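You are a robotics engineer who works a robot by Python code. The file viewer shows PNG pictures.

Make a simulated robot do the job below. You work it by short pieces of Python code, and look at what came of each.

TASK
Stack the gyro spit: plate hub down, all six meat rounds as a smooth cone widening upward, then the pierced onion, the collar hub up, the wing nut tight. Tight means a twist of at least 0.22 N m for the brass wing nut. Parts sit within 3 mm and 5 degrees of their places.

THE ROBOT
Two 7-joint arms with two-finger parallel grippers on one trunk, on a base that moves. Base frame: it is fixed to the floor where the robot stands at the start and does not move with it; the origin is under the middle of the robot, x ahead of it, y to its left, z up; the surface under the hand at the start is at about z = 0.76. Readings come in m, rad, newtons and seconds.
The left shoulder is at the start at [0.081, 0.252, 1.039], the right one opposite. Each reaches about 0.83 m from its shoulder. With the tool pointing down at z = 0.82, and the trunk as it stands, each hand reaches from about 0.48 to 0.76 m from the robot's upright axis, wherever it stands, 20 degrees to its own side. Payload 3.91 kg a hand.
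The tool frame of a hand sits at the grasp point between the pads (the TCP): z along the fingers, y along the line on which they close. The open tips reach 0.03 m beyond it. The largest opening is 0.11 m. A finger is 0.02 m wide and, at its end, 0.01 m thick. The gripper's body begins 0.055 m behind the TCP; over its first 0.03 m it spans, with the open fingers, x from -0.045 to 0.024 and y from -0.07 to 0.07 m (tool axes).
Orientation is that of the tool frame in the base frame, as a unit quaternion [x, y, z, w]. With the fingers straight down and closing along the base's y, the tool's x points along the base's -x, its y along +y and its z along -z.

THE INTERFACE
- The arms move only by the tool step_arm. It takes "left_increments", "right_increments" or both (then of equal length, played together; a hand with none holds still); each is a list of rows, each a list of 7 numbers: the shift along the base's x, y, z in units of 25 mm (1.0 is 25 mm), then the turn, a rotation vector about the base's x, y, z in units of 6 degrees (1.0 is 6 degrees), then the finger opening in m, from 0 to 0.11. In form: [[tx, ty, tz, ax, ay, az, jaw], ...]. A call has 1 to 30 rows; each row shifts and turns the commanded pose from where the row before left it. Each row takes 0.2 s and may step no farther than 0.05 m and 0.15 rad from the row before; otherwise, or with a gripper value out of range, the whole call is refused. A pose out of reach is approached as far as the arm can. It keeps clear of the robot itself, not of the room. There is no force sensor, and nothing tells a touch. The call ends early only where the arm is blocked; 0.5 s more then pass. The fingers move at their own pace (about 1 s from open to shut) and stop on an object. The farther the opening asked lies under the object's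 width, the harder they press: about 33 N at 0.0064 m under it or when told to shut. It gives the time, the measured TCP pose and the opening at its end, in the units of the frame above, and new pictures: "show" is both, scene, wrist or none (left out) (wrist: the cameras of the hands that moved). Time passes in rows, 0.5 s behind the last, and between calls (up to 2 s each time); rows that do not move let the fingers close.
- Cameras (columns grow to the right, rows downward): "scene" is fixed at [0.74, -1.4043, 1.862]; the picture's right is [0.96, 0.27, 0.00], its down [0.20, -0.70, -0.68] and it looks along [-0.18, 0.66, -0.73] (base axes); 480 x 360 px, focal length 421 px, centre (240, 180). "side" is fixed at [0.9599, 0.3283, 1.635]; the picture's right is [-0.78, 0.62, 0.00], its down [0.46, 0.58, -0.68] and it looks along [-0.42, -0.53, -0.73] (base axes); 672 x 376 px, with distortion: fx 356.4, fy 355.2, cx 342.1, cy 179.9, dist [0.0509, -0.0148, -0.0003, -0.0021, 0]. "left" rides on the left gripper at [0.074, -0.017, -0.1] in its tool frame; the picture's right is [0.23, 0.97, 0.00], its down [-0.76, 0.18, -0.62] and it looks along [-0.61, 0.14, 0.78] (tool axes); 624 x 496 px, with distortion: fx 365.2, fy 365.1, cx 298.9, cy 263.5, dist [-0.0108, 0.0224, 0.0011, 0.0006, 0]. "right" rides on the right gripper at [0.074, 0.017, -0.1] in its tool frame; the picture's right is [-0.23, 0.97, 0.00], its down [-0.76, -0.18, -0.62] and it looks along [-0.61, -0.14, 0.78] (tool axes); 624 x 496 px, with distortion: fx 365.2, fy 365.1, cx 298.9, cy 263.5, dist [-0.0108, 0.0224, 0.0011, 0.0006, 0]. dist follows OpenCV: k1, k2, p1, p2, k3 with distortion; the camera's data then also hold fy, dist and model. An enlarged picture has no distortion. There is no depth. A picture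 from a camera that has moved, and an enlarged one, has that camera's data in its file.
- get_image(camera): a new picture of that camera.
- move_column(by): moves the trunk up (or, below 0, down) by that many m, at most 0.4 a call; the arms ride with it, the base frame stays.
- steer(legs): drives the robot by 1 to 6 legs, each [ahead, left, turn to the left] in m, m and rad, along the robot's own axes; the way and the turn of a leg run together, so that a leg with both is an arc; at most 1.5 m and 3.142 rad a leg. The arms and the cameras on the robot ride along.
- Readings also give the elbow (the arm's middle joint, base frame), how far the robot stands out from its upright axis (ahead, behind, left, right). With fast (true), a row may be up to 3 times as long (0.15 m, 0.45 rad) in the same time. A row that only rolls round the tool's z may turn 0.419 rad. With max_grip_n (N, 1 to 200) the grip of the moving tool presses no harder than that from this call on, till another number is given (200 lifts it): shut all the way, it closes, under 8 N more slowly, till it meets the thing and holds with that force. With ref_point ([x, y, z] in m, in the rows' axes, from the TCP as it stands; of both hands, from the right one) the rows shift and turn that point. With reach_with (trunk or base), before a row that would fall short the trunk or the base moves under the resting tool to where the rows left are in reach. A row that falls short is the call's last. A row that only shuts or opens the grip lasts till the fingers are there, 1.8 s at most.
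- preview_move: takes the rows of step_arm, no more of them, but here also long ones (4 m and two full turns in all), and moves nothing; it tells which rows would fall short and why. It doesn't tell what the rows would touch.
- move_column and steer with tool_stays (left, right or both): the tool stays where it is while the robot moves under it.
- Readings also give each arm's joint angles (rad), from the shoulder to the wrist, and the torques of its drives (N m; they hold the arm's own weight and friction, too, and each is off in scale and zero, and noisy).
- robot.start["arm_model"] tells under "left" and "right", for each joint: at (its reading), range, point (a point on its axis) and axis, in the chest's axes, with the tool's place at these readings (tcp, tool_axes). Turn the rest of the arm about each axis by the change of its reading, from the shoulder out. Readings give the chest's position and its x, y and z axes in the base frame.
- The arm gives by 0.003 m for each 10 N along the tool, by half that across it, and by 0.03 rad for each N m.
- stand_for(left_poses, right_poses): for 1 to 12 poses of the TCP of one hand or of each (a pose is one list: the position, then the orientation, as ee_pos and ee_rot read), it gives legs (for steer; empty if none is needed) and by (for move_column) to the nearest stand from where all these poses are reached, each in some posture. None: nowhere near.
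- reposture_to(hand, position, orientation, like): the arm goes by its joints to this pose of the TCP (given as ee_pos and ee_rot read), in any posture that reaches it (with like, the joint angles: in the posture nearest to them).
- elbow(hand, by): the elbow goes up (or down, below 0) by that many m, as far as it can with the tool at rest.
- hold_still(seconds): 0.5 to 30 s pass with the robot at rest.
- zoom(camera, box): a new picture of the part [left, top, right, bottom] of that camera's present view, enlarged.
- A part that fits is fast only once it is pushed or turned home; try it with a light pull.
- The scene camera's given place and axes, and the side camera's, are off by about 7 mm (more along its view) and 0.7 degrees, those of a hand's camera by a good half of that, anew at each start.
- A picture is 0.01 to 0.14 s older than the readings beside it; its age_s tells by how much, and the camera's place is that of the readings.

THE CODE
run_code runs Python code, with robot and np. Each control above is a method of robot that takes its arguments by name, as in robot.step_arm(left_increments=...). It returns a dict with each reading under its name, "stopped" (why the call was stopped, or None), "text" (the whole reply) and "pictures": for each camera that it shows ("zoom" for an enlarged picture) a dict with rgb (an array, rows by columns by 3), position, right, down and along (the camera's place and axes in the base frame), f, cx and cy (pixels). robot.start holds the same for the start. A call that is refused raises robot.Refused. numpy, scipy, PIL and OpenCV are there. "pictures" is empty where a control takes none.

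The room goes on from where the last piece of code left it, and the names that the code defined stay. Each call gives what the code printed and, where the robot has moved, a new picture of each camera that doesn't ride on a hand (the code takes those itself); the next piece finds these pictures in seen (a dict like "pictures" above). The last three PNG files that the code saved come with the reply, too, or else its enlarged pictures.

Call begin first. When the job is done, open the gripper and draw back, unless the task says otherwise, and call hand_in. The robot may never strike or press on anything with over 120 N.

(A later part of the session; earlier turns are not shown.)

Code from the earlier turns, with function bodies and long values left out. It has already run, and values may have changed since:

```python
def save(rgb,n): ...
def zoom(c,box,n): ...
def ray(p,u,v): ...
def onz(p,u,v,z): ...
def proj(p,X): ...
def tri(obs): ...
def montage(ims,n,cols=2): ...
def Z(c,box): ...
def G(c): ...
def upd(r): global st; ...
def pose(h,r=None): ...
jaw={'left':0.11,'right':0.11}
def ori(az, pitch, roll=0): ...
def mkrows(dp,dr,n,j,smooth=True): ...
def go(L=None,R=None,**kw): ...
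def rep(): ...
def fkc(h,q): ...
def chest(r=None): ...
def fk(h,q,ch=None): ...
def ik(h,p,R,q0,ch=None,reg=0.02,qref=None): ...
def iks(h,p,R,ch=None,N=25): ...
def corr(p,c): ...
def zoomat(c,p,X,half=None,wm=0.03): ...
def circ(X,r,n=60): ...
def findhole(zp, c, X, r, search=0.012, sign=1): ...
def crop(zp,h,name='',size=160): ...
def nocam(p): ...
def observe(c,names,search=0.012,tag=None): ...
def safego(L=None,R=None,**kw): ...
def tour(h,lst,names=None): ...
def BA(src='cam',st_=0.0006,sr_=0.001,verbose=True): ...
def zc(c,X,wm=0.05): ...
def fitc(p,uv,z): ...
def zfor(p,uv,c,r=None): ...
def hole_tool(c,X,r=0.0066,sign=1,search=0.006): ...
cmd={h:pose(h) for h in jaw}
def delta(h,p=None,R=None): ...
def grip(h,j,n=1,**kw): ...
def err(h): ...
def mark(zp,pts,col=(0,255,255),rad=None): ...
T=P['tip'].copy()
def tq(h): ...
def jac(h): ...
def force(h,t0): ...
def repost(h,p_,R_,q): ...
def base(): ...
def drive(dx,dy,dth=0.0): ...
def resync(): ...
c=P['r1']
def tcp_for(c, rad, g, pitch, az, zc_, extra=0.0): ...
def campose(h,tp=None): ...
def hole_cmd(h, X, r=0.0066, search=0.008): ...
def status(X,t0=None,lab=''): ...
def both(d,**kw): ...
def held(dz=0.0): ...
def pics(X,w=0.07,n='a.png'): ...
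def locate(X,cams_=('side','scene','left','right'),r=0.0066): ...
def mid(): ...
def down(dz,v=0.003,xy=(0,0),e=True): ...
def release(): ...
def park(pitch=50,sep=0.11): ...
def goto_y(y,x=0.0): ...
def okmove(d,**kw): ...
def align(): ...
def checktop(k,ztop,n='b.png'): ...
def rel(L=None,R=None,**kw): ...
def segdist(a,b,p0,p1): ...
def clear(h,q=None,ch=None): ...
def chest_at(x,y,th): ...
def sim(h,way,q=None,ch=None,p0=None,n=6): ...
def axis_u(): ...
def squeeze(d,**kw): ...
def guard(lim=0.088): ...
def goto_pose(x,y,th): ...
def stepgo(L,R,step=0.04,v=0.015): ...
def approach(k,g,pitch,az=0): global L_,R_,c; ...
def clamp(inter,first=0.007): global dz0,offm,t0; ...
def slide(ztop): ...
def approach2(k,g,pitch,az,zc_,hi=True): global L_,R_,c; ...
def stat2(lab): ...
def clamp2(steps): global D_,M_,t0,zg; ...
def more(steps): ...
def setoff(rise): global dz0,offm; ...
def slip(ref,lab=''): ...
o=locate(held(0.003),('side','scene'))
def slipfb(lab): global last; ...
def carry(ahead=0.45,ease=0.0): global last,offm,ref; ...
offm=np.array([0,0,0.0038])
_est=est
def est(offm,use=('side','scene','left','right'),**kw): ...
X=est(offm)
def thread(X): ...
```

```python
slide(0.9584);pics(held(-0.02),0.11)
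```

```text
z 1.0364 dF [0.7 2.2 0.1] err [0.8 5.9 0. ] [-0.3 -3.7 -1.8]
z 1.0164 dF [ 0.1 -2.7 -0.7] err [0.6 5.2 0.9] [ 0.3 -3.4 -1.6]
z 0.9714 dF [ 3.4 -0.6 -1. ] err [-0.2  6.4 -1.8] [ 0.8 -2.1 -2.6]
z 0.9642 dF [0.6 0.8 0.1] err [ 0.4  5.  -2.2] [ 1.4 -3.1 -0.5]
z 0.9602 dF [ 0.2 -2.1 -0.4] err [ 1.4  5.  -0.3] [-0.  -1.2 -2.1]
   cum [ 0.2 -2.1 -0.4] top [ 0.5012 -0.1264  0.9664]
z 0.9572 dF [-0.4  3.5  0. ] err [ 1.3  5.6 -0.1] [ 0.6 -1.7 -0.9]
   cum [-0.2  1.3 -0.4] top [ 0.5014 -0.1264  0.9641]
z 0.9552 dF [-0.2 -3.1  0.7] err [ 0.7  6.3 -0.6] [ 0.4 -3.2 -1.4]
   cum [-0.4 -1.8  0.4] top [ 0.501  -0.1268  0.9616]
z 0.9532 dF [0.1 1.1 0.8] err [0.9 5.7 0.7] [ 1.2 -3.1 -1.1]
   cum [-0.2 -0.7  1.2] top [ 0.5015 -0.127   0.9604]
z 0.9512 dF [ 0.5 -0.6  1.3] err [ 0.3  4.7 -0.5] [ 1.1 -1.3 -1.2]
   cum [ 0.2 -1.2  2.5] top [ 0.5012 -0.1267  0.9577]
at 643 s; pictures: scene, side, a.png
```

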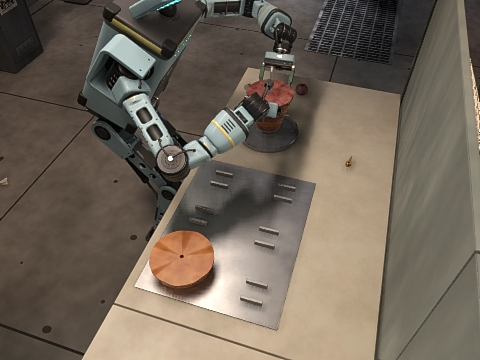

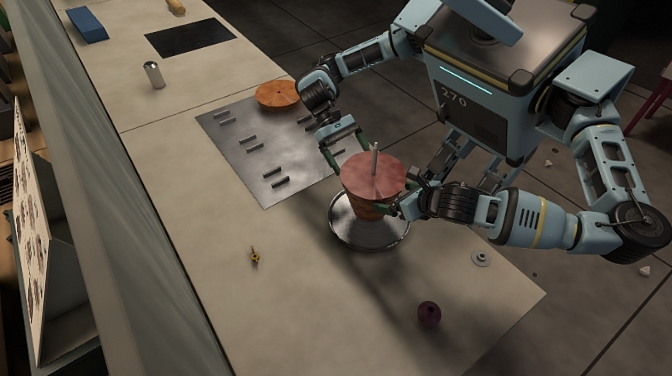

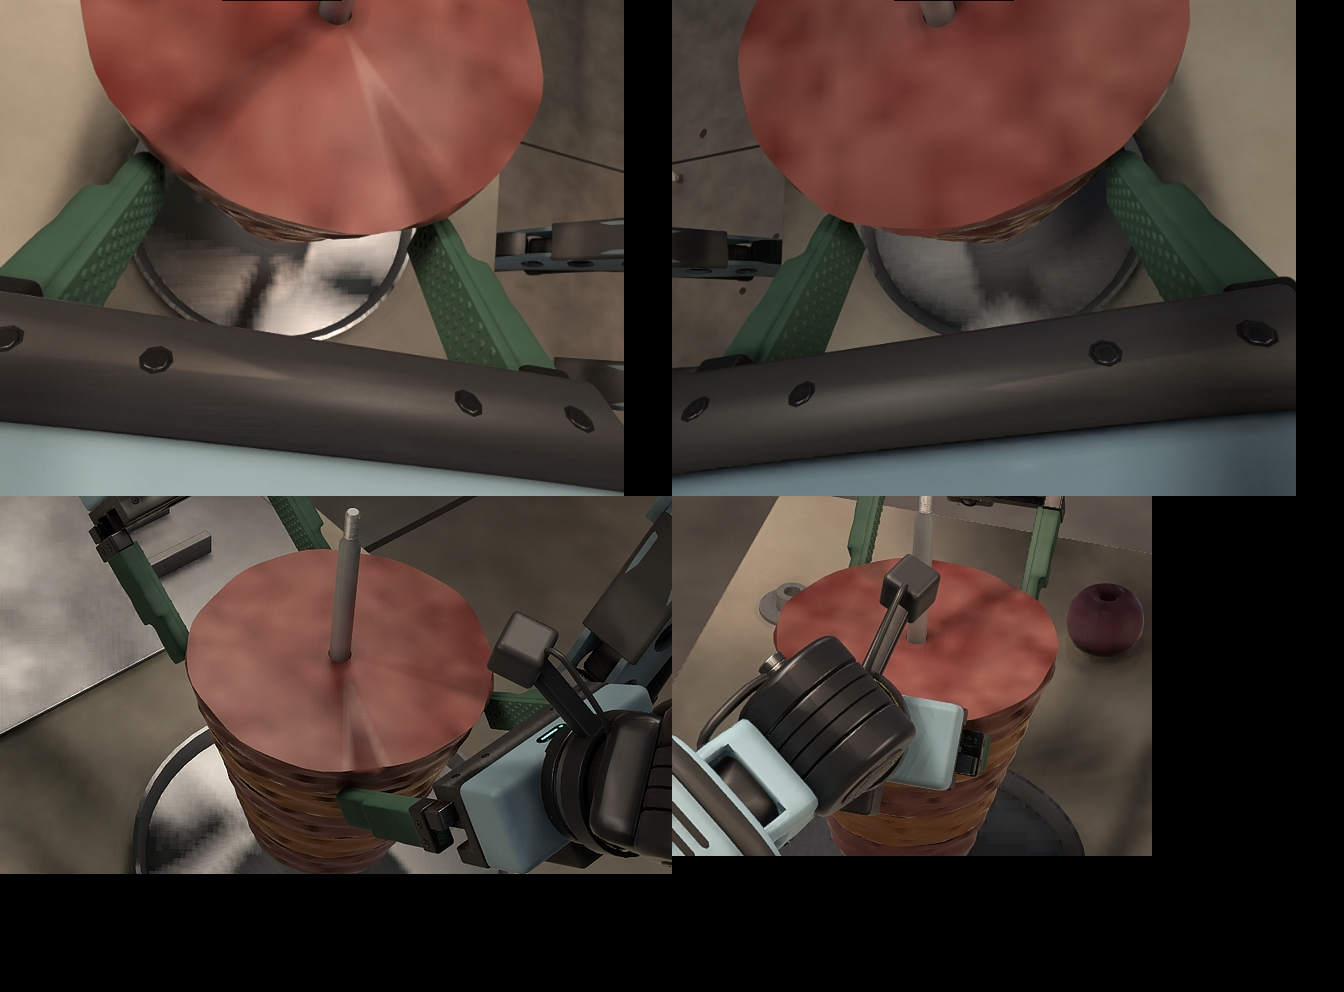

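```python
release();park(36,0.135);checktop('r5',0.9584)
goto_pose(-0.06,-0.80,0.0);print(guard())
approach2('r6',0.108,34,0,0.803);rep();pics(c,0.13)
```

```text
base [-0.0569 -0.815  -0.001 ] (array([ 1.7, -0.2, -0.6]), array([ 0.01, -0.11,  0.16])) (array([-1.7,  0.2, -1.9]), array([ 0.02, -0.05, -0.16]))
[0.349 0.998]
clear [0.34 0.95]
clear [0.348 0.951]
left [-0.3  2.  -0.3] 1.0
right [ 0.7  0.8 -0.3] 1.0
clear [0.352 0.95 ]
(array([-0.7,  0.2,  0.2]), array([ 0.06, -0.13,  0.44])) (array([-0.4, -0.5,  0. ]), array([-0.12, -0.03,  0.06]))
left [ 0.3958 -0.6835  0.8117] z [ 0.01  -0.828 -0.56 ] x [ 0.003 -0.56   0.828] gap 0.1075 q [1.457, 0.967, -1.377, 1.861, -1.107, 0.716, -1.161] tq [14.65, 5.83, 10.57, 0.83, 0.46, -0.25, 0.09] el [0.1864, -0.3062, 0.9935]
right [ 0.3962 -0.9155  0.8115] z [-0.001  0.828 -0.561] x [-0.001  0.561  0.828] gap 0.1082 q [1.096, 0.764, -0.888, 1.864, -1.477, 0.972, -0.948] tq [11.25, 3.87, 7.06, 4.64, 0.45, -0.48, 0.04] el [0.1711, -1.281, 0.9088]
t 673.4 base [-0.057, -0.8149, -0.001] chest [-0.0058, -0.818, 1.122] [0.522, 0.299, 0.581, 0.546]
at 673 s; pictures: scene, side, b.png, a.png
```

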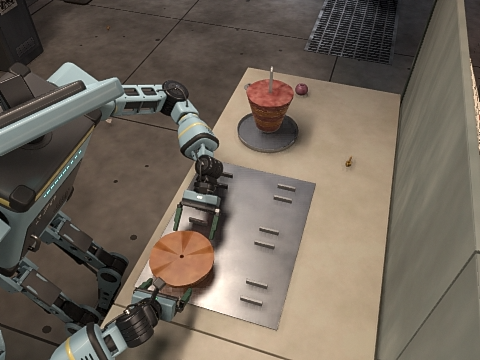

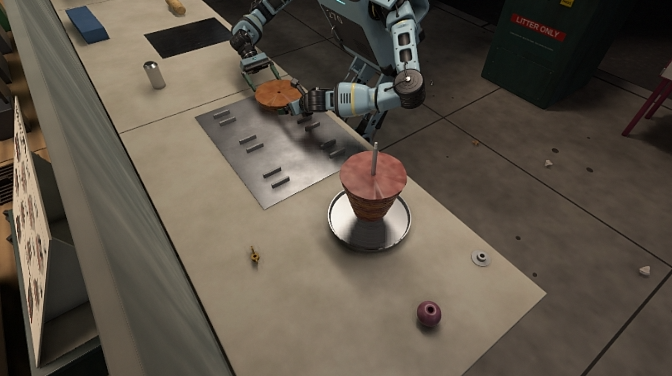

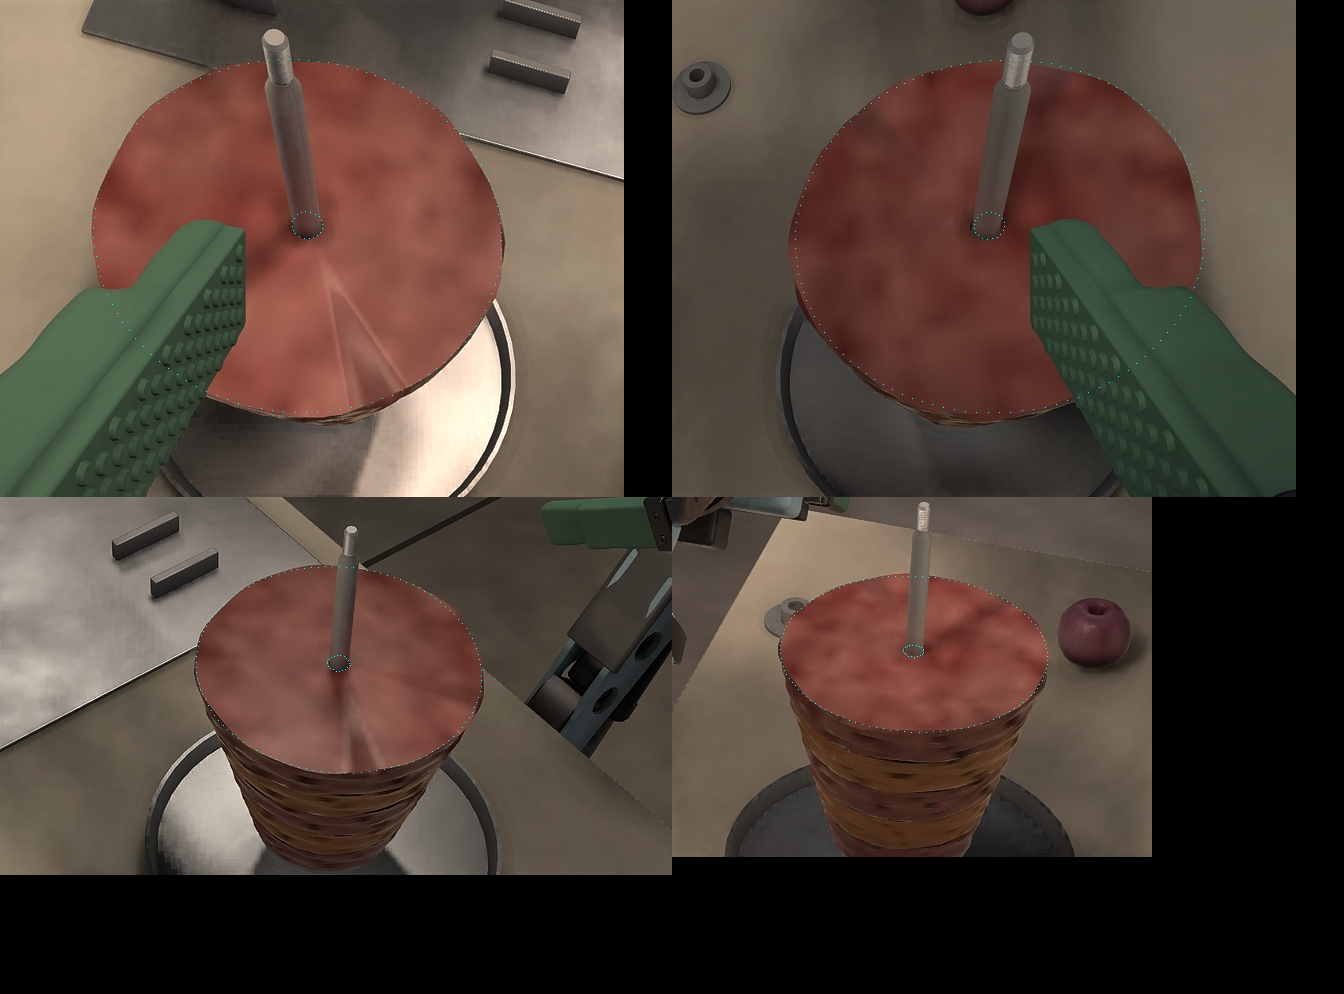

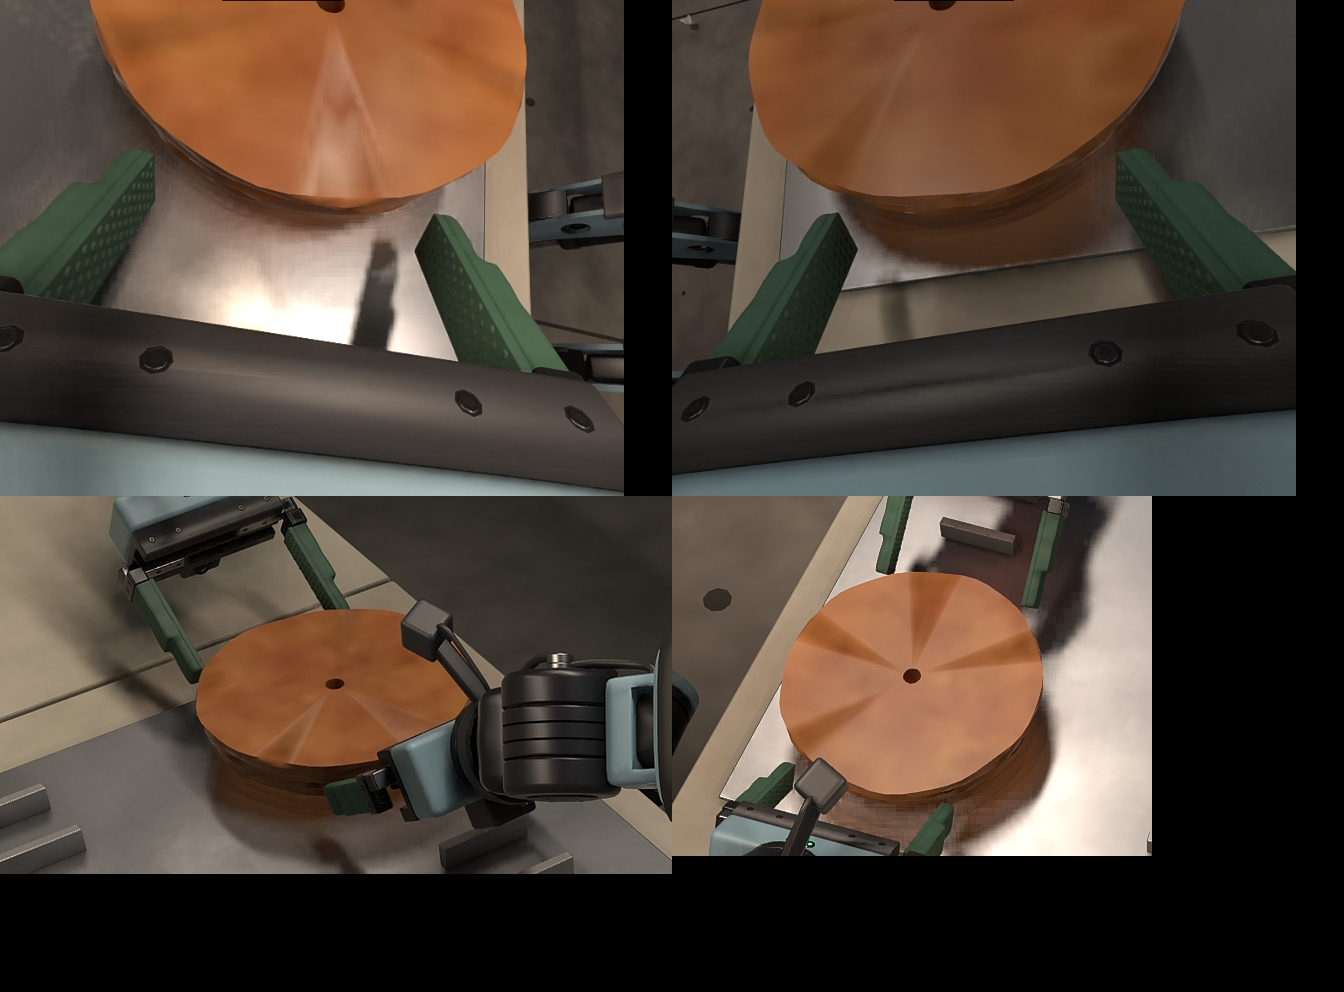

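```python
clamp2([0.004,0.002,0.0015,0.001,0.001]);pics(c,0.12)
```

```text
4 | l d 108.5 r 13.13 inl 0.87 Fu 0.0 Fz -0.0 eu 0.2 ez 1.1 | r d 109.1 r 13.13 inl 0.90 Fu 0.0 Fz -0.0 eu -0.2 ez -0.9
0.0 | l d 104.6 r 13.13 inl 1.00 Fu 2.4 Fz -1.7 eu 1.9 ez 0.9 | r d 105.9 r 13.20 inl 1.00 Fu -1.8 Fz -0.3 eu -0.8 ez -0.9
-2.0 | l d 103.4 r 12.98 inl 1.00 Fu 5.1 Fz -0.0 eu 1.5 ez 1.2 | r d 104.0 r 13.20 inl 1.00 Fu -3.9 Fz -0.6 eu 0.3 ez -0.2
-3.5 | l d 103.8 r 13.13 inl 1.00 Fu 6.9 Fz -2.0 eu 2.5 ez 0.7 | r d 104.7 r 13.13 inl 1.00 Fu -7.3 Fz -1.7 eu -2.7 ez -0.5
-4.5 | l d 103.8 r 13.13 inl 1.00 Fu 6.4 Fz -3.5 eu 3.6 ez 0.7 | r d 104.7 r 13.13 inl 1.00 Fu -7.2 Fz -1.7 eu -3.5 ez -0.3
-5.5 | l d 104.7 r 13.15 inl 1.00 Fu 11.7 Fz -2.3 eu 3.4 ez -1.2 | r d 106.0 r 13.29 inl 1.00 Fu -8.7 Fz -2.4 eu -2.7 ez -0.9
at 679 s; pictures: scene, side, a.png
```

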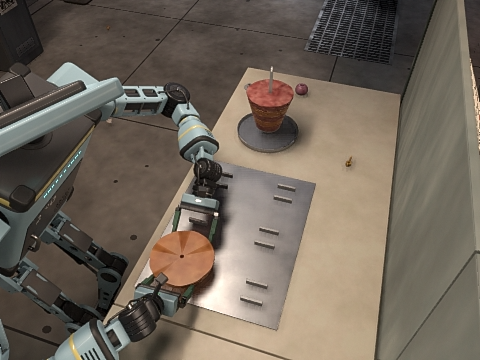

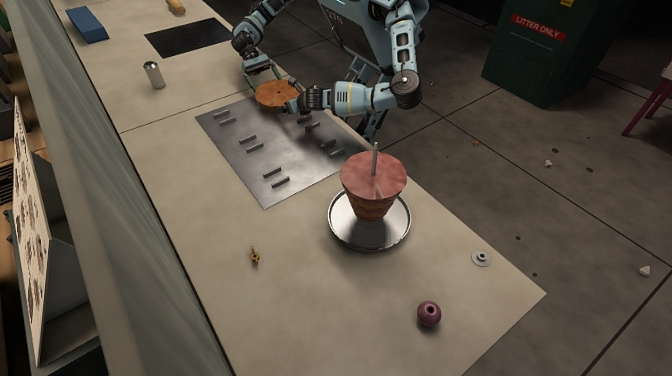

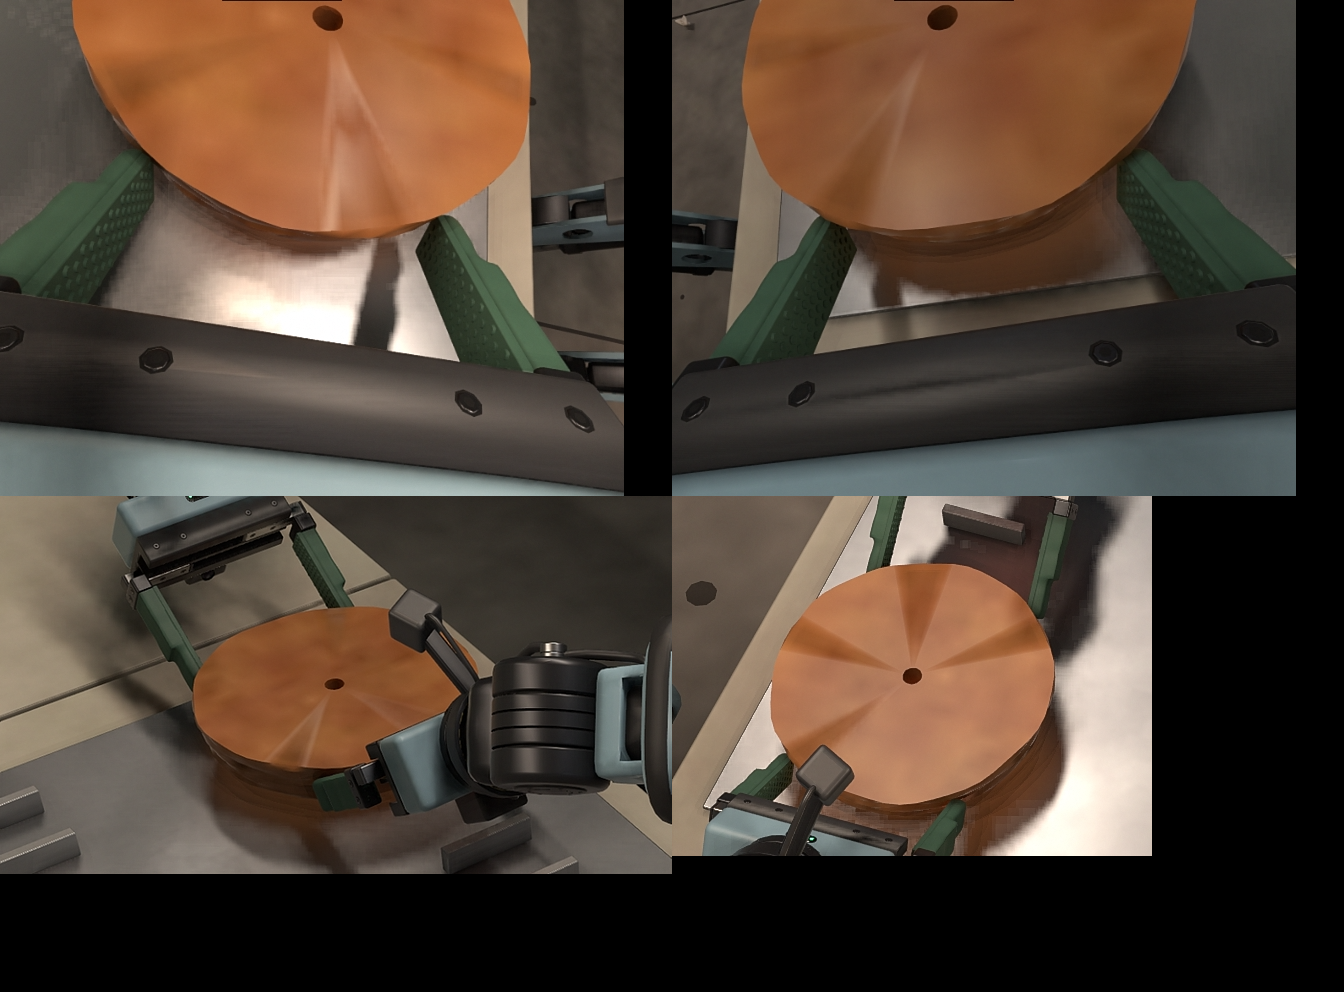

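```python
more([0.0008,0.0007])
for dz in (0.004,0.008):
    both([0,0,dz],v=0.002);stat2('up')
o=locate(held(0.003),('side','scene'));print(o.get('fixed',np.zeros(3))-mid())
pics(held(),0.12)
```

```text
+0.8 | l d 105.2 r 13.19 inl 1.00 Fu 12.2 Fz -3.1 eu 4.4 ez -1.6 | r d 105.9 r 13.18 inl 1.00 Fu -10.9 Fz -3.0 eu -3.0 ez -0.5
+0.7 | l d 105.4 r 13.13 inl 1.00 Fu 13.6 Fz -3.3 eu 4.9 ez -1.6 | r d 106.0 r 13.18 inl 1.00 Fu -11.3 Fz -3.2 eu -3.7 ez -0.6
up | l d 104.8 r 13.08 inl 1.00 Fu 13.4 Fz -5.7 eu 7.0 ez -1.8 | r d 105.1 r 13.07 inl 1.00 Fu -11.6 Fz -4.9 eu -3.2 ez -1.2
up | l d 104.1 r 12.91 inl 1.00 Fu 13.6 Fz -4.6 eu 6.4 ez -2.3 | r d 104.3 r 12.99 inl 1.00 Fu -12.3 Fz -4.2 eu -5.6 ez -1.3
   side 0.78 12.8 [ 0.4001 -0.793   0.8265]
   scene 0.98 12.74 [ 0.3987 -0.8011  0.8265]
   fixed [ 0.3973 -0.7987  0.8224] d to tip mm [-104.1 -671.4 -243.2] [0. 0.]
   all [ 0.3973 -0.7987  0.8224] d to tip mm [-104.1 -671.4 -243.2] [0. 0.]
[0.0005 0.0003 0.0007]
at 683 s; pictures: scene, side, a.png
```

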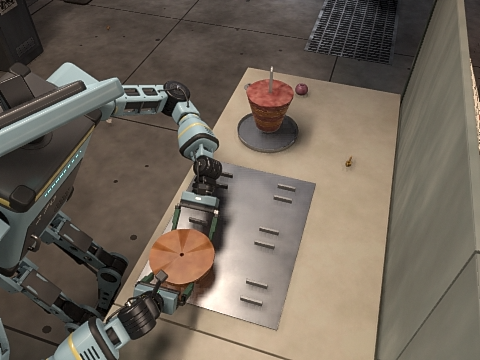

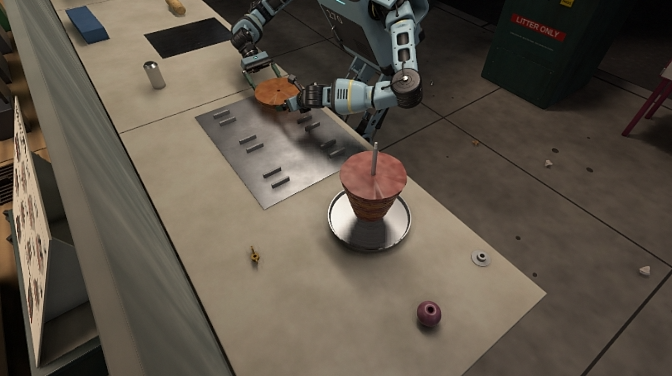

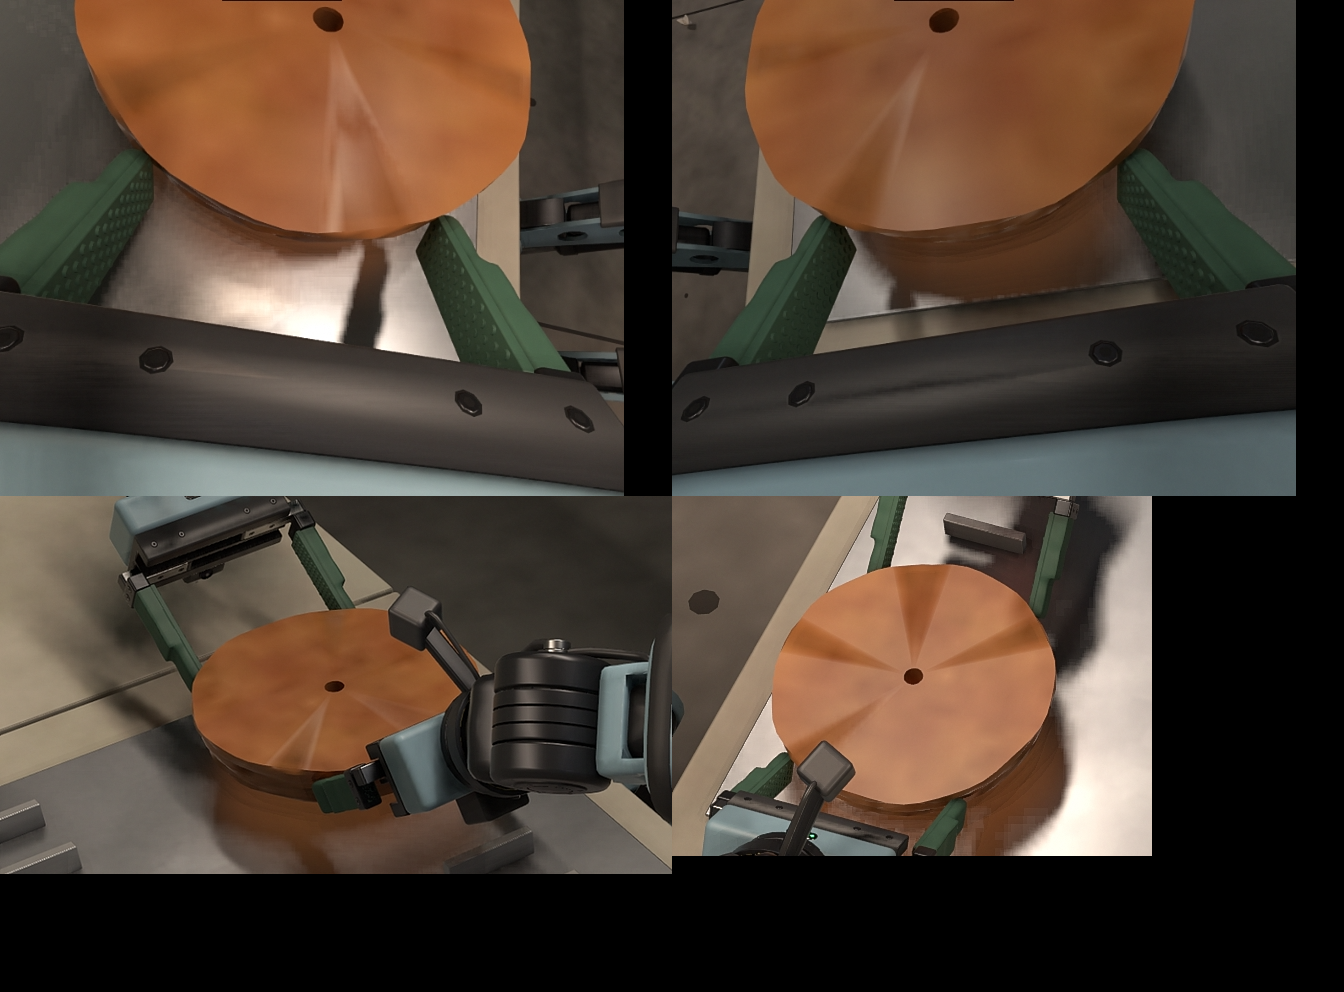

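```python
more([0.001,0.001,0.0007])
upd(robot.hold_still(seconds=4));stat2('wait')
both([0,0,0.01],v=0.005);stat2('up');both([0,0,-0.01],v=0.005);stat2('down')
o=locate(held(0.003),('side','scene'));print(o.get('fixed',np.zeros(3))-mid())
save(G('left')['rgb'],'a.png')
```

```text
+1.0 | l d 104.1 r 12.98 inl 1.00 Fu 16.1 Fz -4.8 eu 6.6 ez -2.4 | r d 104.0 r 13.00 inl 1.00 Fu -13.8 Fz -4.6 eu -6.7 ez -0.9
+1.0 | l d 105.1 r 13.00 inl 1.00 Fu 18.6 Fz -4.5 eu 8.3 ez -2.2 | r d 106.2 r 13.11 inl 1.00 Fu -15.8 Fz -4.0 eu -7.3 ez -1.4
+0.7 | l d 108.2 r 13.26 inl 0.92 Fu 18.6 Fz -4.0 eu 8.0 ez -1.8 | r d 109.5 r 13.27 inl 0.85 Fu -16.2 Fz -4.0 eu -6.2 ez -2.6
wait | l d 108.2 r 13.27 inl 0.92 Fu 18.0 Fz -4.7 eu 7.9 ez -1.8 | r d 109.6 r 13.30 inl 0.85 Fu -15.8 Fz -4.2 eu -6.1 ez -2.6
up | l d 109.8 r 13.39 inl 0.78 Fu 16.4 Fz -5.8 eu 6.6 ez -1.4 | r d 112.0 r 13.64 inl 0.72 Fu -14.4 Fz -4.5 eu -5.8 ez -3.7
down | l d 110.7 r 13.61 inl 0.75 Fu 15.1 Fz -4.6 eu 7.4 ez -1.7 | r d 111.1 r 13.51 inl 0.75 Fu -13.5 Fz -4.1 eu -6.0 ez -1.3
   side 0.7 12.57 [ 0.3951 -0.8029  0.8265]
   scene 0.95 12.82 [ 0.3964 -0.7969  0.8265]
[-0.397   0.7986 -0.822 ]
at 692 s; pictures: scene, side, a.png
```

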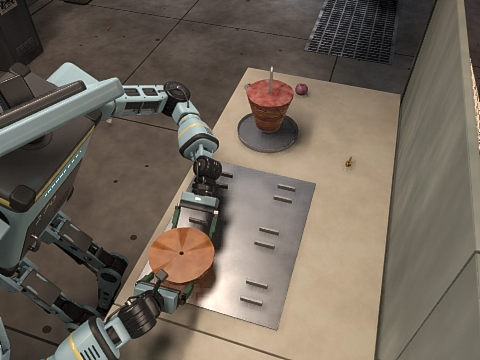

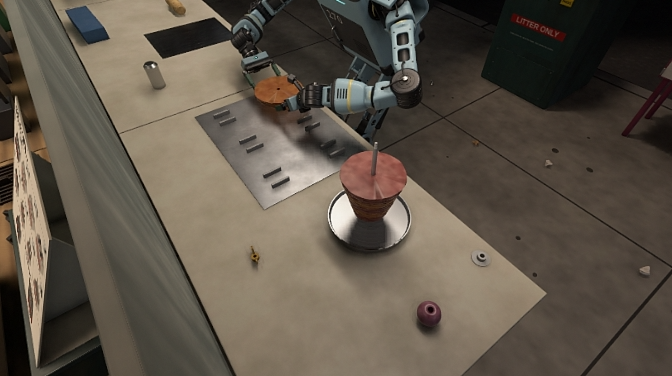

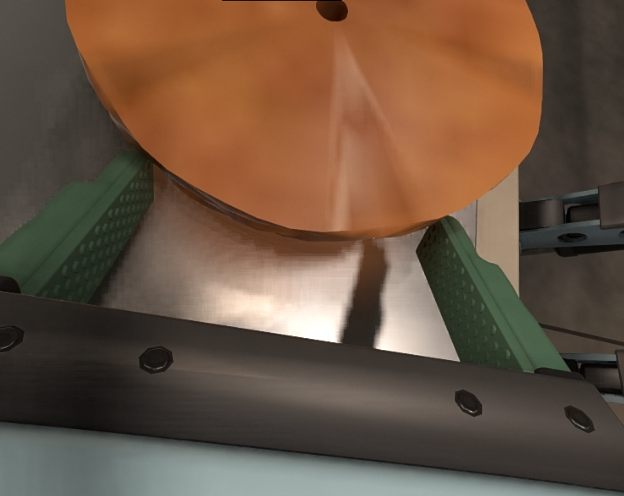

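```python
squeeze(-0.0005,n=3);stat2('ease')
setoff(0);offm=np.array([0,0,0.0068])
carry(ahead=0.47,ease=0.0016);X=align();pics(held(-0.02),0.11)
```

```text
ease | l d 110.3 r 13.53 inl 0.75 Fu 14.8 Fz -5.3 eu 7.0 ez -1.7 | r d 111.6 r 13.51 inl 0.72 Fu -14.3 Fz -4.0 eu -5.7 ez -2.8
[0.     0.     0.0017] 0.0010199999999999988
a slip mm [nan nan] err [ 0.9  7.8 -1.8] [ 2.8 -4.4 -2.5] clear [0.348 0.934]
code60:4: RuntimeWarning: Mean of empty slice
  m=np.nanmean(o)
Traceback (most recent call last):
  File "code67", line 4, in <module>
    carry(ahead=0.47,ease=0.0016);X=align();pics(held(-0.02),0.11)
    ~~~~~^^^^^^^^^^^^^^^^^^^^^^^^
  File "code60", line 13, in carry
    okmove([0,0,0.04],v=0.008);slipfb('a')
                               ~~~~~~^^^^^
  File "code60", line 5, in slipfb
    if np.isnan(m) or abs(m)>0.005: raise RuntimeError('slip')
                                    ^^^^^^^^^^^^^^^^^^^^^^^^^^
RuntimeError: slip
at 694 s; pictures: scene, side, 1876_zoom.png, 1878_zoom.png
```

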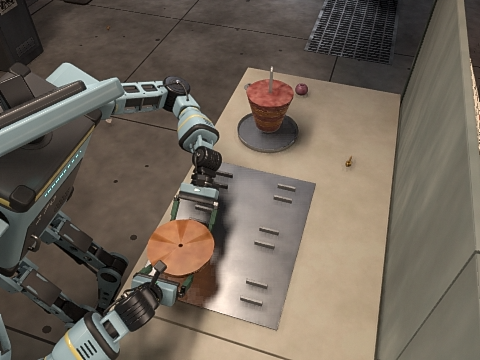

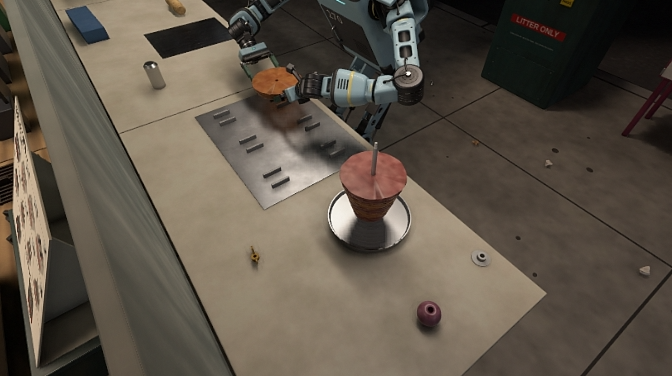

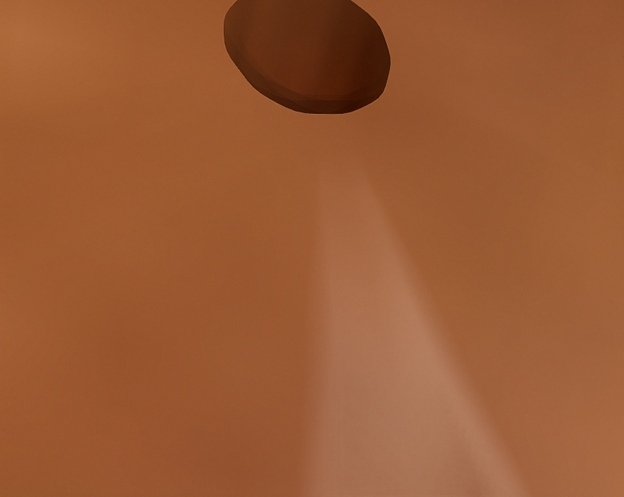

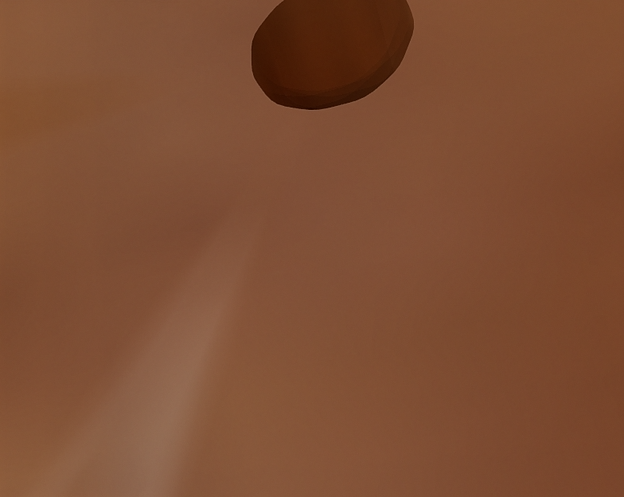

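```python
def slip(ref,lab=''):
    out=[]
    for h in jaw:
        Xh,hh,q=hole_cmd(h,held(0.0017));out.append(np.linalg.norm((Xh-cmd[h][0])[:2]) if Xh is not None and hh['inl']>0.5 else np.nan)
    return np.array(out)
stat2('now');print(slip(None))
def carry(ahead=0.45,ease=0.0):
    global ref,last,offm
    ref=slip(None);last=0;b=base();goal=np.array([b[0]+ahead*np.cos(b[2]),b[1]+ahead*np.sin(b[2]),1.127-offm[2]])
    assert not np.isnan(ref).all()
    for k in (1/4,1/3,1/2,1):
        okmove((goal-held())*k,v=0.01)
        if ease: squeeze(-ease/4,n=2)
        slipfb('b')
    goto_y(base()[1]+T[1]-held()[1],0.005);slipfb('d')
    d=T-mid();d[2]=0;okmove(d,v=0.01);slipfb('e')
    offm=offm+[0,0,last/0.95];ref=slip(None)
carry(ahead=0.47,ease=0.0018);X=align();pics(held(-0.02),0.11)
```

```text
now | l d 110.6 r 13.63 inl 0.77 Fu 15.1 Fz -5.1 eu 7.8 ez -1.8 | r d 111.0 r 13.43 inl 0.77 Fu -12.4 Fz -4.4 eu -4.4 ez -2.5
[0.1105 0.111 ]
b slip mm [-0.5  0.9] err [ 0.1  5.5 -1.5] [ 1.9 -4.7 -2.5] clear [0.341 0.938]
b slip mm [-1.1  0.3] err [ 0.2  5.9 -0.8] [ 1.3 -4.7 -1.4] clear [0.335 0.942]
b slip mm [-2.3 -1.5] err [-0.3  5.4 -1.7] [ 0.8 -4.3 -1.4] clear [0.331 0.951]
   tightened
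b slip mm [-1.7 -1.7] err [-1.1  5.  -3. ] [ 1.2 -4.1 -0.9] clear [0.33  0.963]
base [ 0.0013 -0.1324  0.012 ] (array([-0.2,  5.3, -1.6]), array([0.64, 0.1 , 0.2 ])) (array([ 0.2, -5.3, -1.8]), array([-0.81,  0.21, -0.2 ]))
d slip mm [-1.7 -1.8] err [-0.2  5.3 -1.6] [ 0.2 -5.3 -1.8] clear [0.307 0.305]
e slip mm [-2.5 -2.1] err [ 0.8  6.7 -1.7] [ 2.  -3.5 -1.3] clear [0.305 0.303]
  tcp [ 1.4  1.6 57.4] side [0.7 0.1] scene [2.  1.3] left [ 2.1 -0. ] right [ 1.4 -0.1] => [ 1.7  0.9 57.8] dzLR -0.4 sep 203.3
  tcp [-0.3 -0.1 46.3] side [-1.  -1.7] scene [0.6 1.4] left [ 0.5 -1.4] right [0.9 1.2] => [ 0.5 -0.3 47.3] dzLR 2.0 sep 204.7
  tcp [-0.2  1.2 41. ] side [-0.9 -0.9] scene [0.7 2.1] left [-0.4 -1.1] right [ 1.5 -0.2] => [ 0.5  0.5 41.9] dzLR 1.8 sep 204.0
  tcp [-1.1  0.8 36.4] side [-1.4 -0.4] scene [-0.1  1.5] left [-0.7  0.7] right [-0.3 -0.6] => [-0.5  0.5 36.9] dzLR 0.1 sep 203.4
at 732 s; pictures: scene, side, a.png
```

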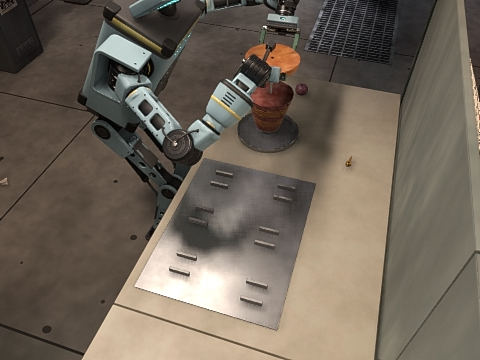

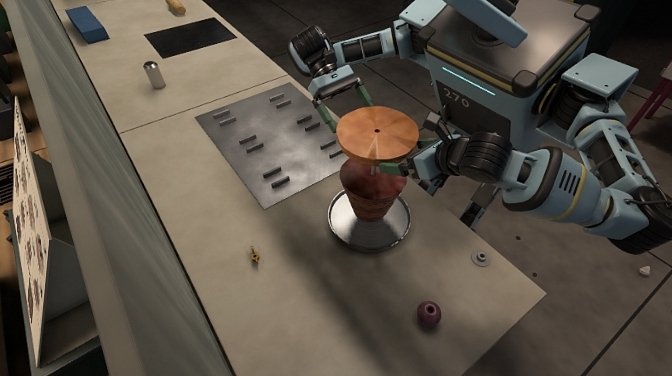

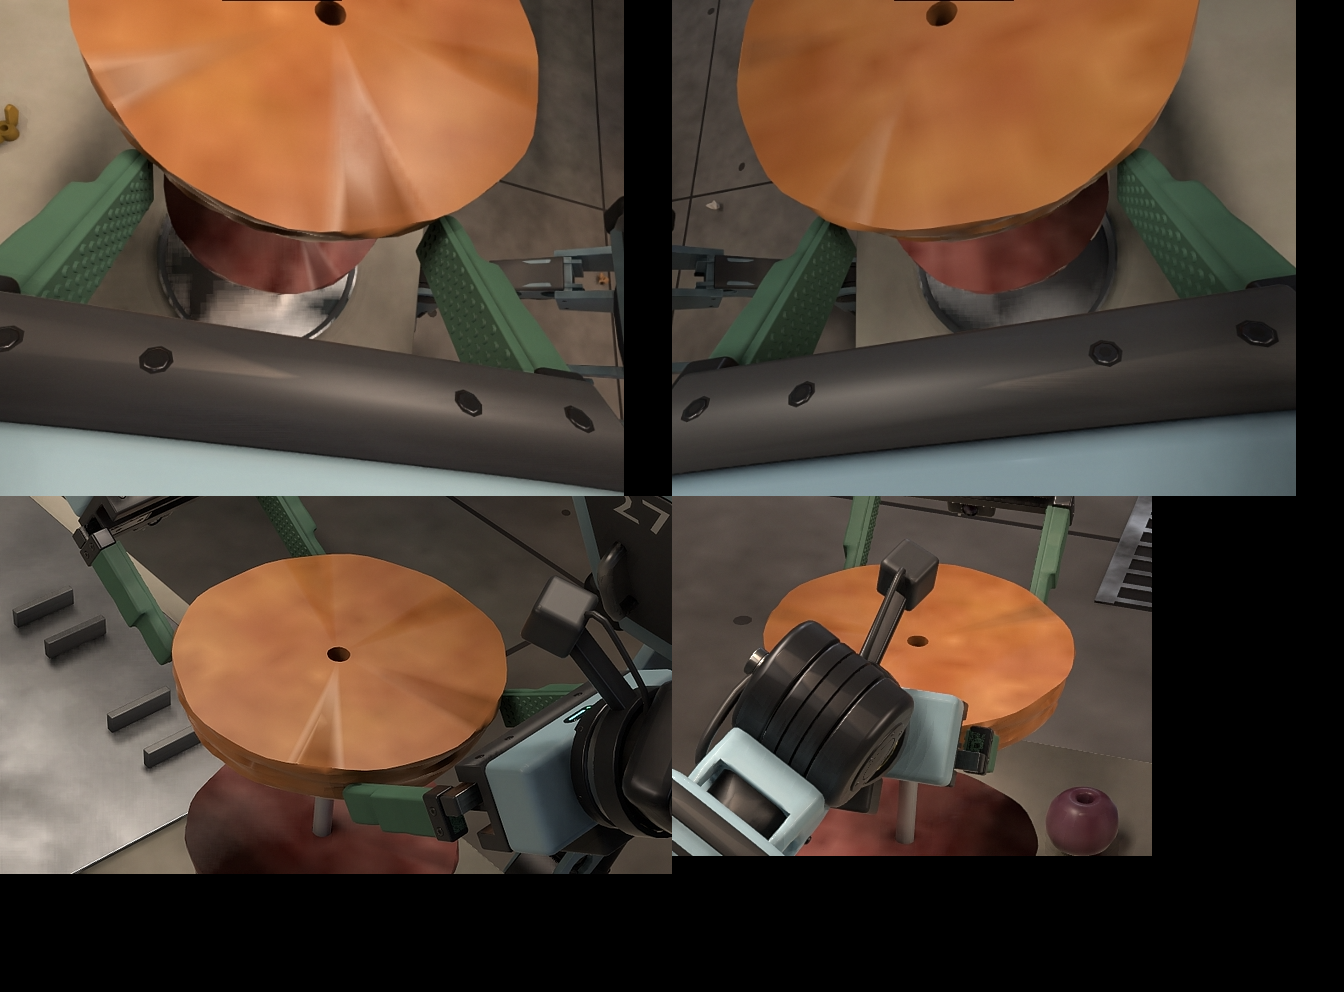

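```python
offm=offm+[0,0,0.0008]
thread(X);slide(0.9884);pics(held(-0.02),0.12)
```

```text
z 1.0942 dF [ 1.3 -0.1 -0.9] err [ 0.3  6.8 -1.5] [-0.4 -4.  -2.2]
  tcp [-1.8  0.4 31.9] side [-0.7  0.2] scene [0.2 0.6] left [ 0.6 -1.4] right [0.3 0.5] => [-0.3  0.4 32.1] dzLR 0.5 sep 203.9
z 1.0892 dF [-0.6  0.   0.3] err [-0.3  6.9 -1.7] [ 0.6 -3.2 -2.5]
  tcp [-1.5  0.7 26.6] side [-1.5 -1.2] scene [-0.1  1.1] left [ 0.4 -1.2] right [-0.1  1.4] => [-0.4  0.  27.4] dzLR 0.6 sep 203.2
z 1.0822 dF [ 1.1 -0.9 -0.2] err [ 0.3  6.6 -1.7] [ 0.8 -4.2 -0.8]
  tcp [-0.9  0.  20.5] side [-0.3 -0.2] scene [0.7 0.1] left [-0.6  0.3] right [ 0.6 -0.1] => [ 0.1  0.1 20.6] dzLR -1.1 sep 203.9
z 1.0752 dF [ 0.6  0.2 -0.6] err [ 0.3  6.4 -1.1] [ 0.4 -3.7 -1.4]
  tcp [-1.2  0.2 13.5] side [-0.5  0.1] scene [ 0.2 -0. ] left [-0.6  0.2] right [ 0.4 -2.3] => [-0.3  0.1 13.4] dzLR 0.1 sep 203.2
z 1.0692 dF [0.2 1.  0.4] err [ 1.2  7.6 -1. ] [ 0.7 -4.2 -1.1]
  tcp [-0.4  0.5  7.7] side [-0.3  1. ] scene [ 0.2 -0.7] left [-0.8  2.6] right [ 0.6 -1.1] => [-0.3  0.6  7.1] dzLR -0.1 sep 204.9
z 1.0632 dF [-0.5  1.8 -0.5] err [ 0.6  6.9 -1.1] [-0.8 -3.9 -1.3]
  tcp [-1.4  0.   1.5] side [-0.2  0.6] scene [ 0.2 -1.3] left [-0.6  1.5] right [-0.2 -1.2] => [-0.5  0.1  0.9] dzLR 0.0 sep 203.9
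z 1.0512 dF [ 1.  -2.   0.1] err [-0.2  6.2 -2. ] [-0.9 -3.7 -2.1]
z 1.0312 dF [ 1.6 -1.3 -1.2] err [ 1.3  6.5 -2.1] [ 0.  -3.9 -2. ]
z 0.9963 dF [1.9 1.6 0.4] err [ 1.   5.9 -2.1] [ 0.6 -3.5 -2.6]
z 0.9923 dF [ 0.  -1.1 -0.2] err [ 1.3  7.3 -1.6] [ 1.9 -4.  -3.2]
   cum [ 0.  -1.1 -0.2] top [ 0.5017 -0.1271  0.995 ]
z 0.9893 dF [-0.5  1.1  0.3] err [ 0.6  7.1 -2.8] [ 0.7 -3.4 -3.7]
   cum [-0.5  0.   0.1] top [ 0.5008 -0.1269  0.9912]
z 0.9873 dF [ 1.8 -2.1 -0.1] err [-0.4  7.2 -0.7] [ 1.2 -3.7 -2.5]
   cum [ 1.3 -2.1 -0.1] top [ 0.5005 -0.127   0.9908]
z 0.9853 dF [-0.9  0.3  3.4] err [ 0.3  8.2 -0.5] [ 1.  -3.3 -1.6]
   cum [ 0.4 -1.8  3.3] top [ 0.5008 -0.1263  0.9894]
z 0.9833 dF [-0.1  1.3 -0.8] err [ 1.9  7.1 -2.2] [-0.8 -4.7 -1.6]
   cum [ 0.3 -0.5  2.6] top [ 0.5007 -0.1276  0.9865]
at 748 s; pictures: scene, side, a.png
```

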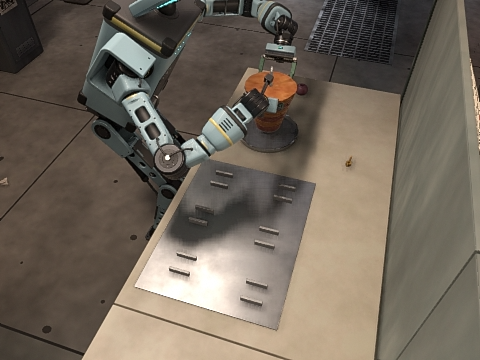

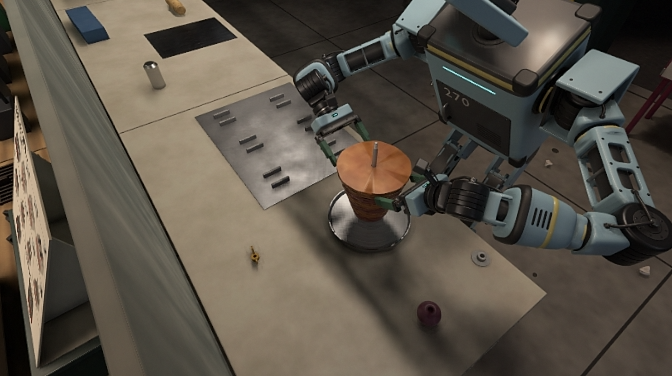

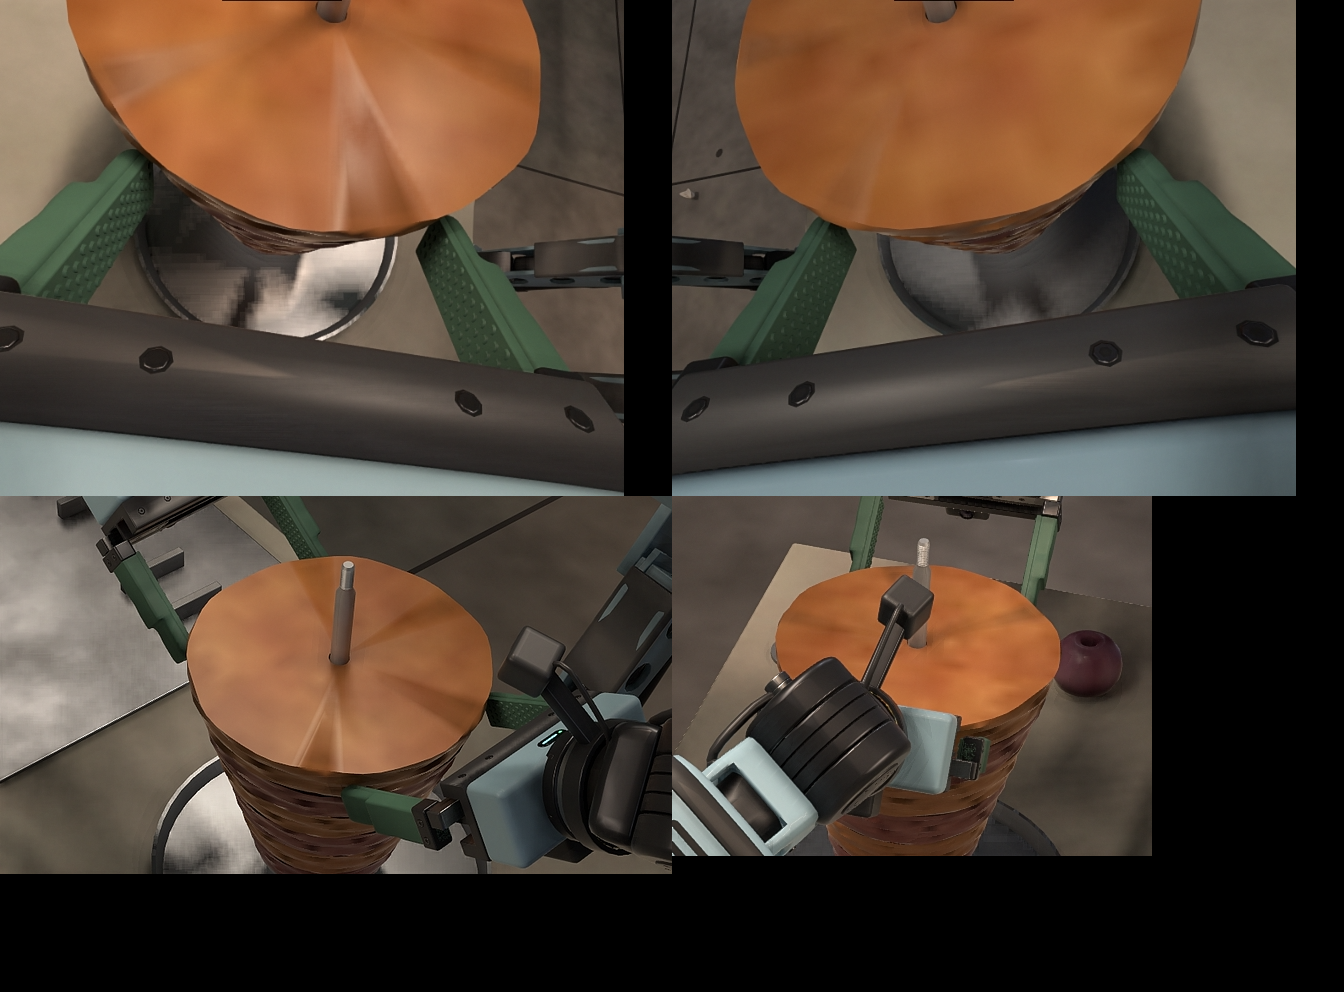

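```python
release();both([0,0,0.10],v=0.02)
safego(R=([0.38,-0.42,1.10],ori(55,25)),L=([0.48,0.12,1.10],ori(-70,40)));print(guard())
checktop('r6',0.9884)
grip('left',0.085)
Ro=ori(-40,40);co=np.array([0.5842,0.1838,0.783]);po=co-Ro.apply([0,0,0.017])
safego(L=(po+[0,0,0.2],Ro));print(guard())
safego(L=(po+[0,0,0.07],Ro),v=0.015);rep()
a=zc('left',co+[0,0,0.01],0.04);b=zc('side',co+[0,0,0.01],0.03)
m=[co+[0,0,0.021],circ(co+[0,0,0.019],0.0075),circ(co,0.027)]
montage([mark(a,m),mark(b,m)],'a.png')
```

```text
[0.422 0.501]
[0.418 0.501]
left [0.5751 0.1913 0.8616] z [ 0.588 -0.491 -0.643] x [ 0.494 -0.412  0.766] gap 0.0845 q [1.628, 1.213, -1.41, 1.787, -1.576, 0.494, -0.257] tq [14.42, 6.67, 11.82, -0.35, -0.12, -0.92, 0.08] el [0.1953, 0.4225, 1.0578]
right [ 0.3802 -0.4199  1.1011] z [ 0.516  0.744 -0.425] x [0.243 0.348 0.905] gap 0.1083 q [1.368, 1.965, -0.756, 2.423, -0.499, 0.518, -0.902] tq [2.47, 6.46, 6.45, -1.85, 0.22, -0.49, 0.03] el [0.0061, -0.7014, 1.1976]
t 761.3 base [0.0013, -0.1323, 0.012] chest [0.051, -0.1331, 1.1239] [0.633, 0.298, 0.622, 0.644]
at 761 s; pictures: scene, side, b.png, a.png
```

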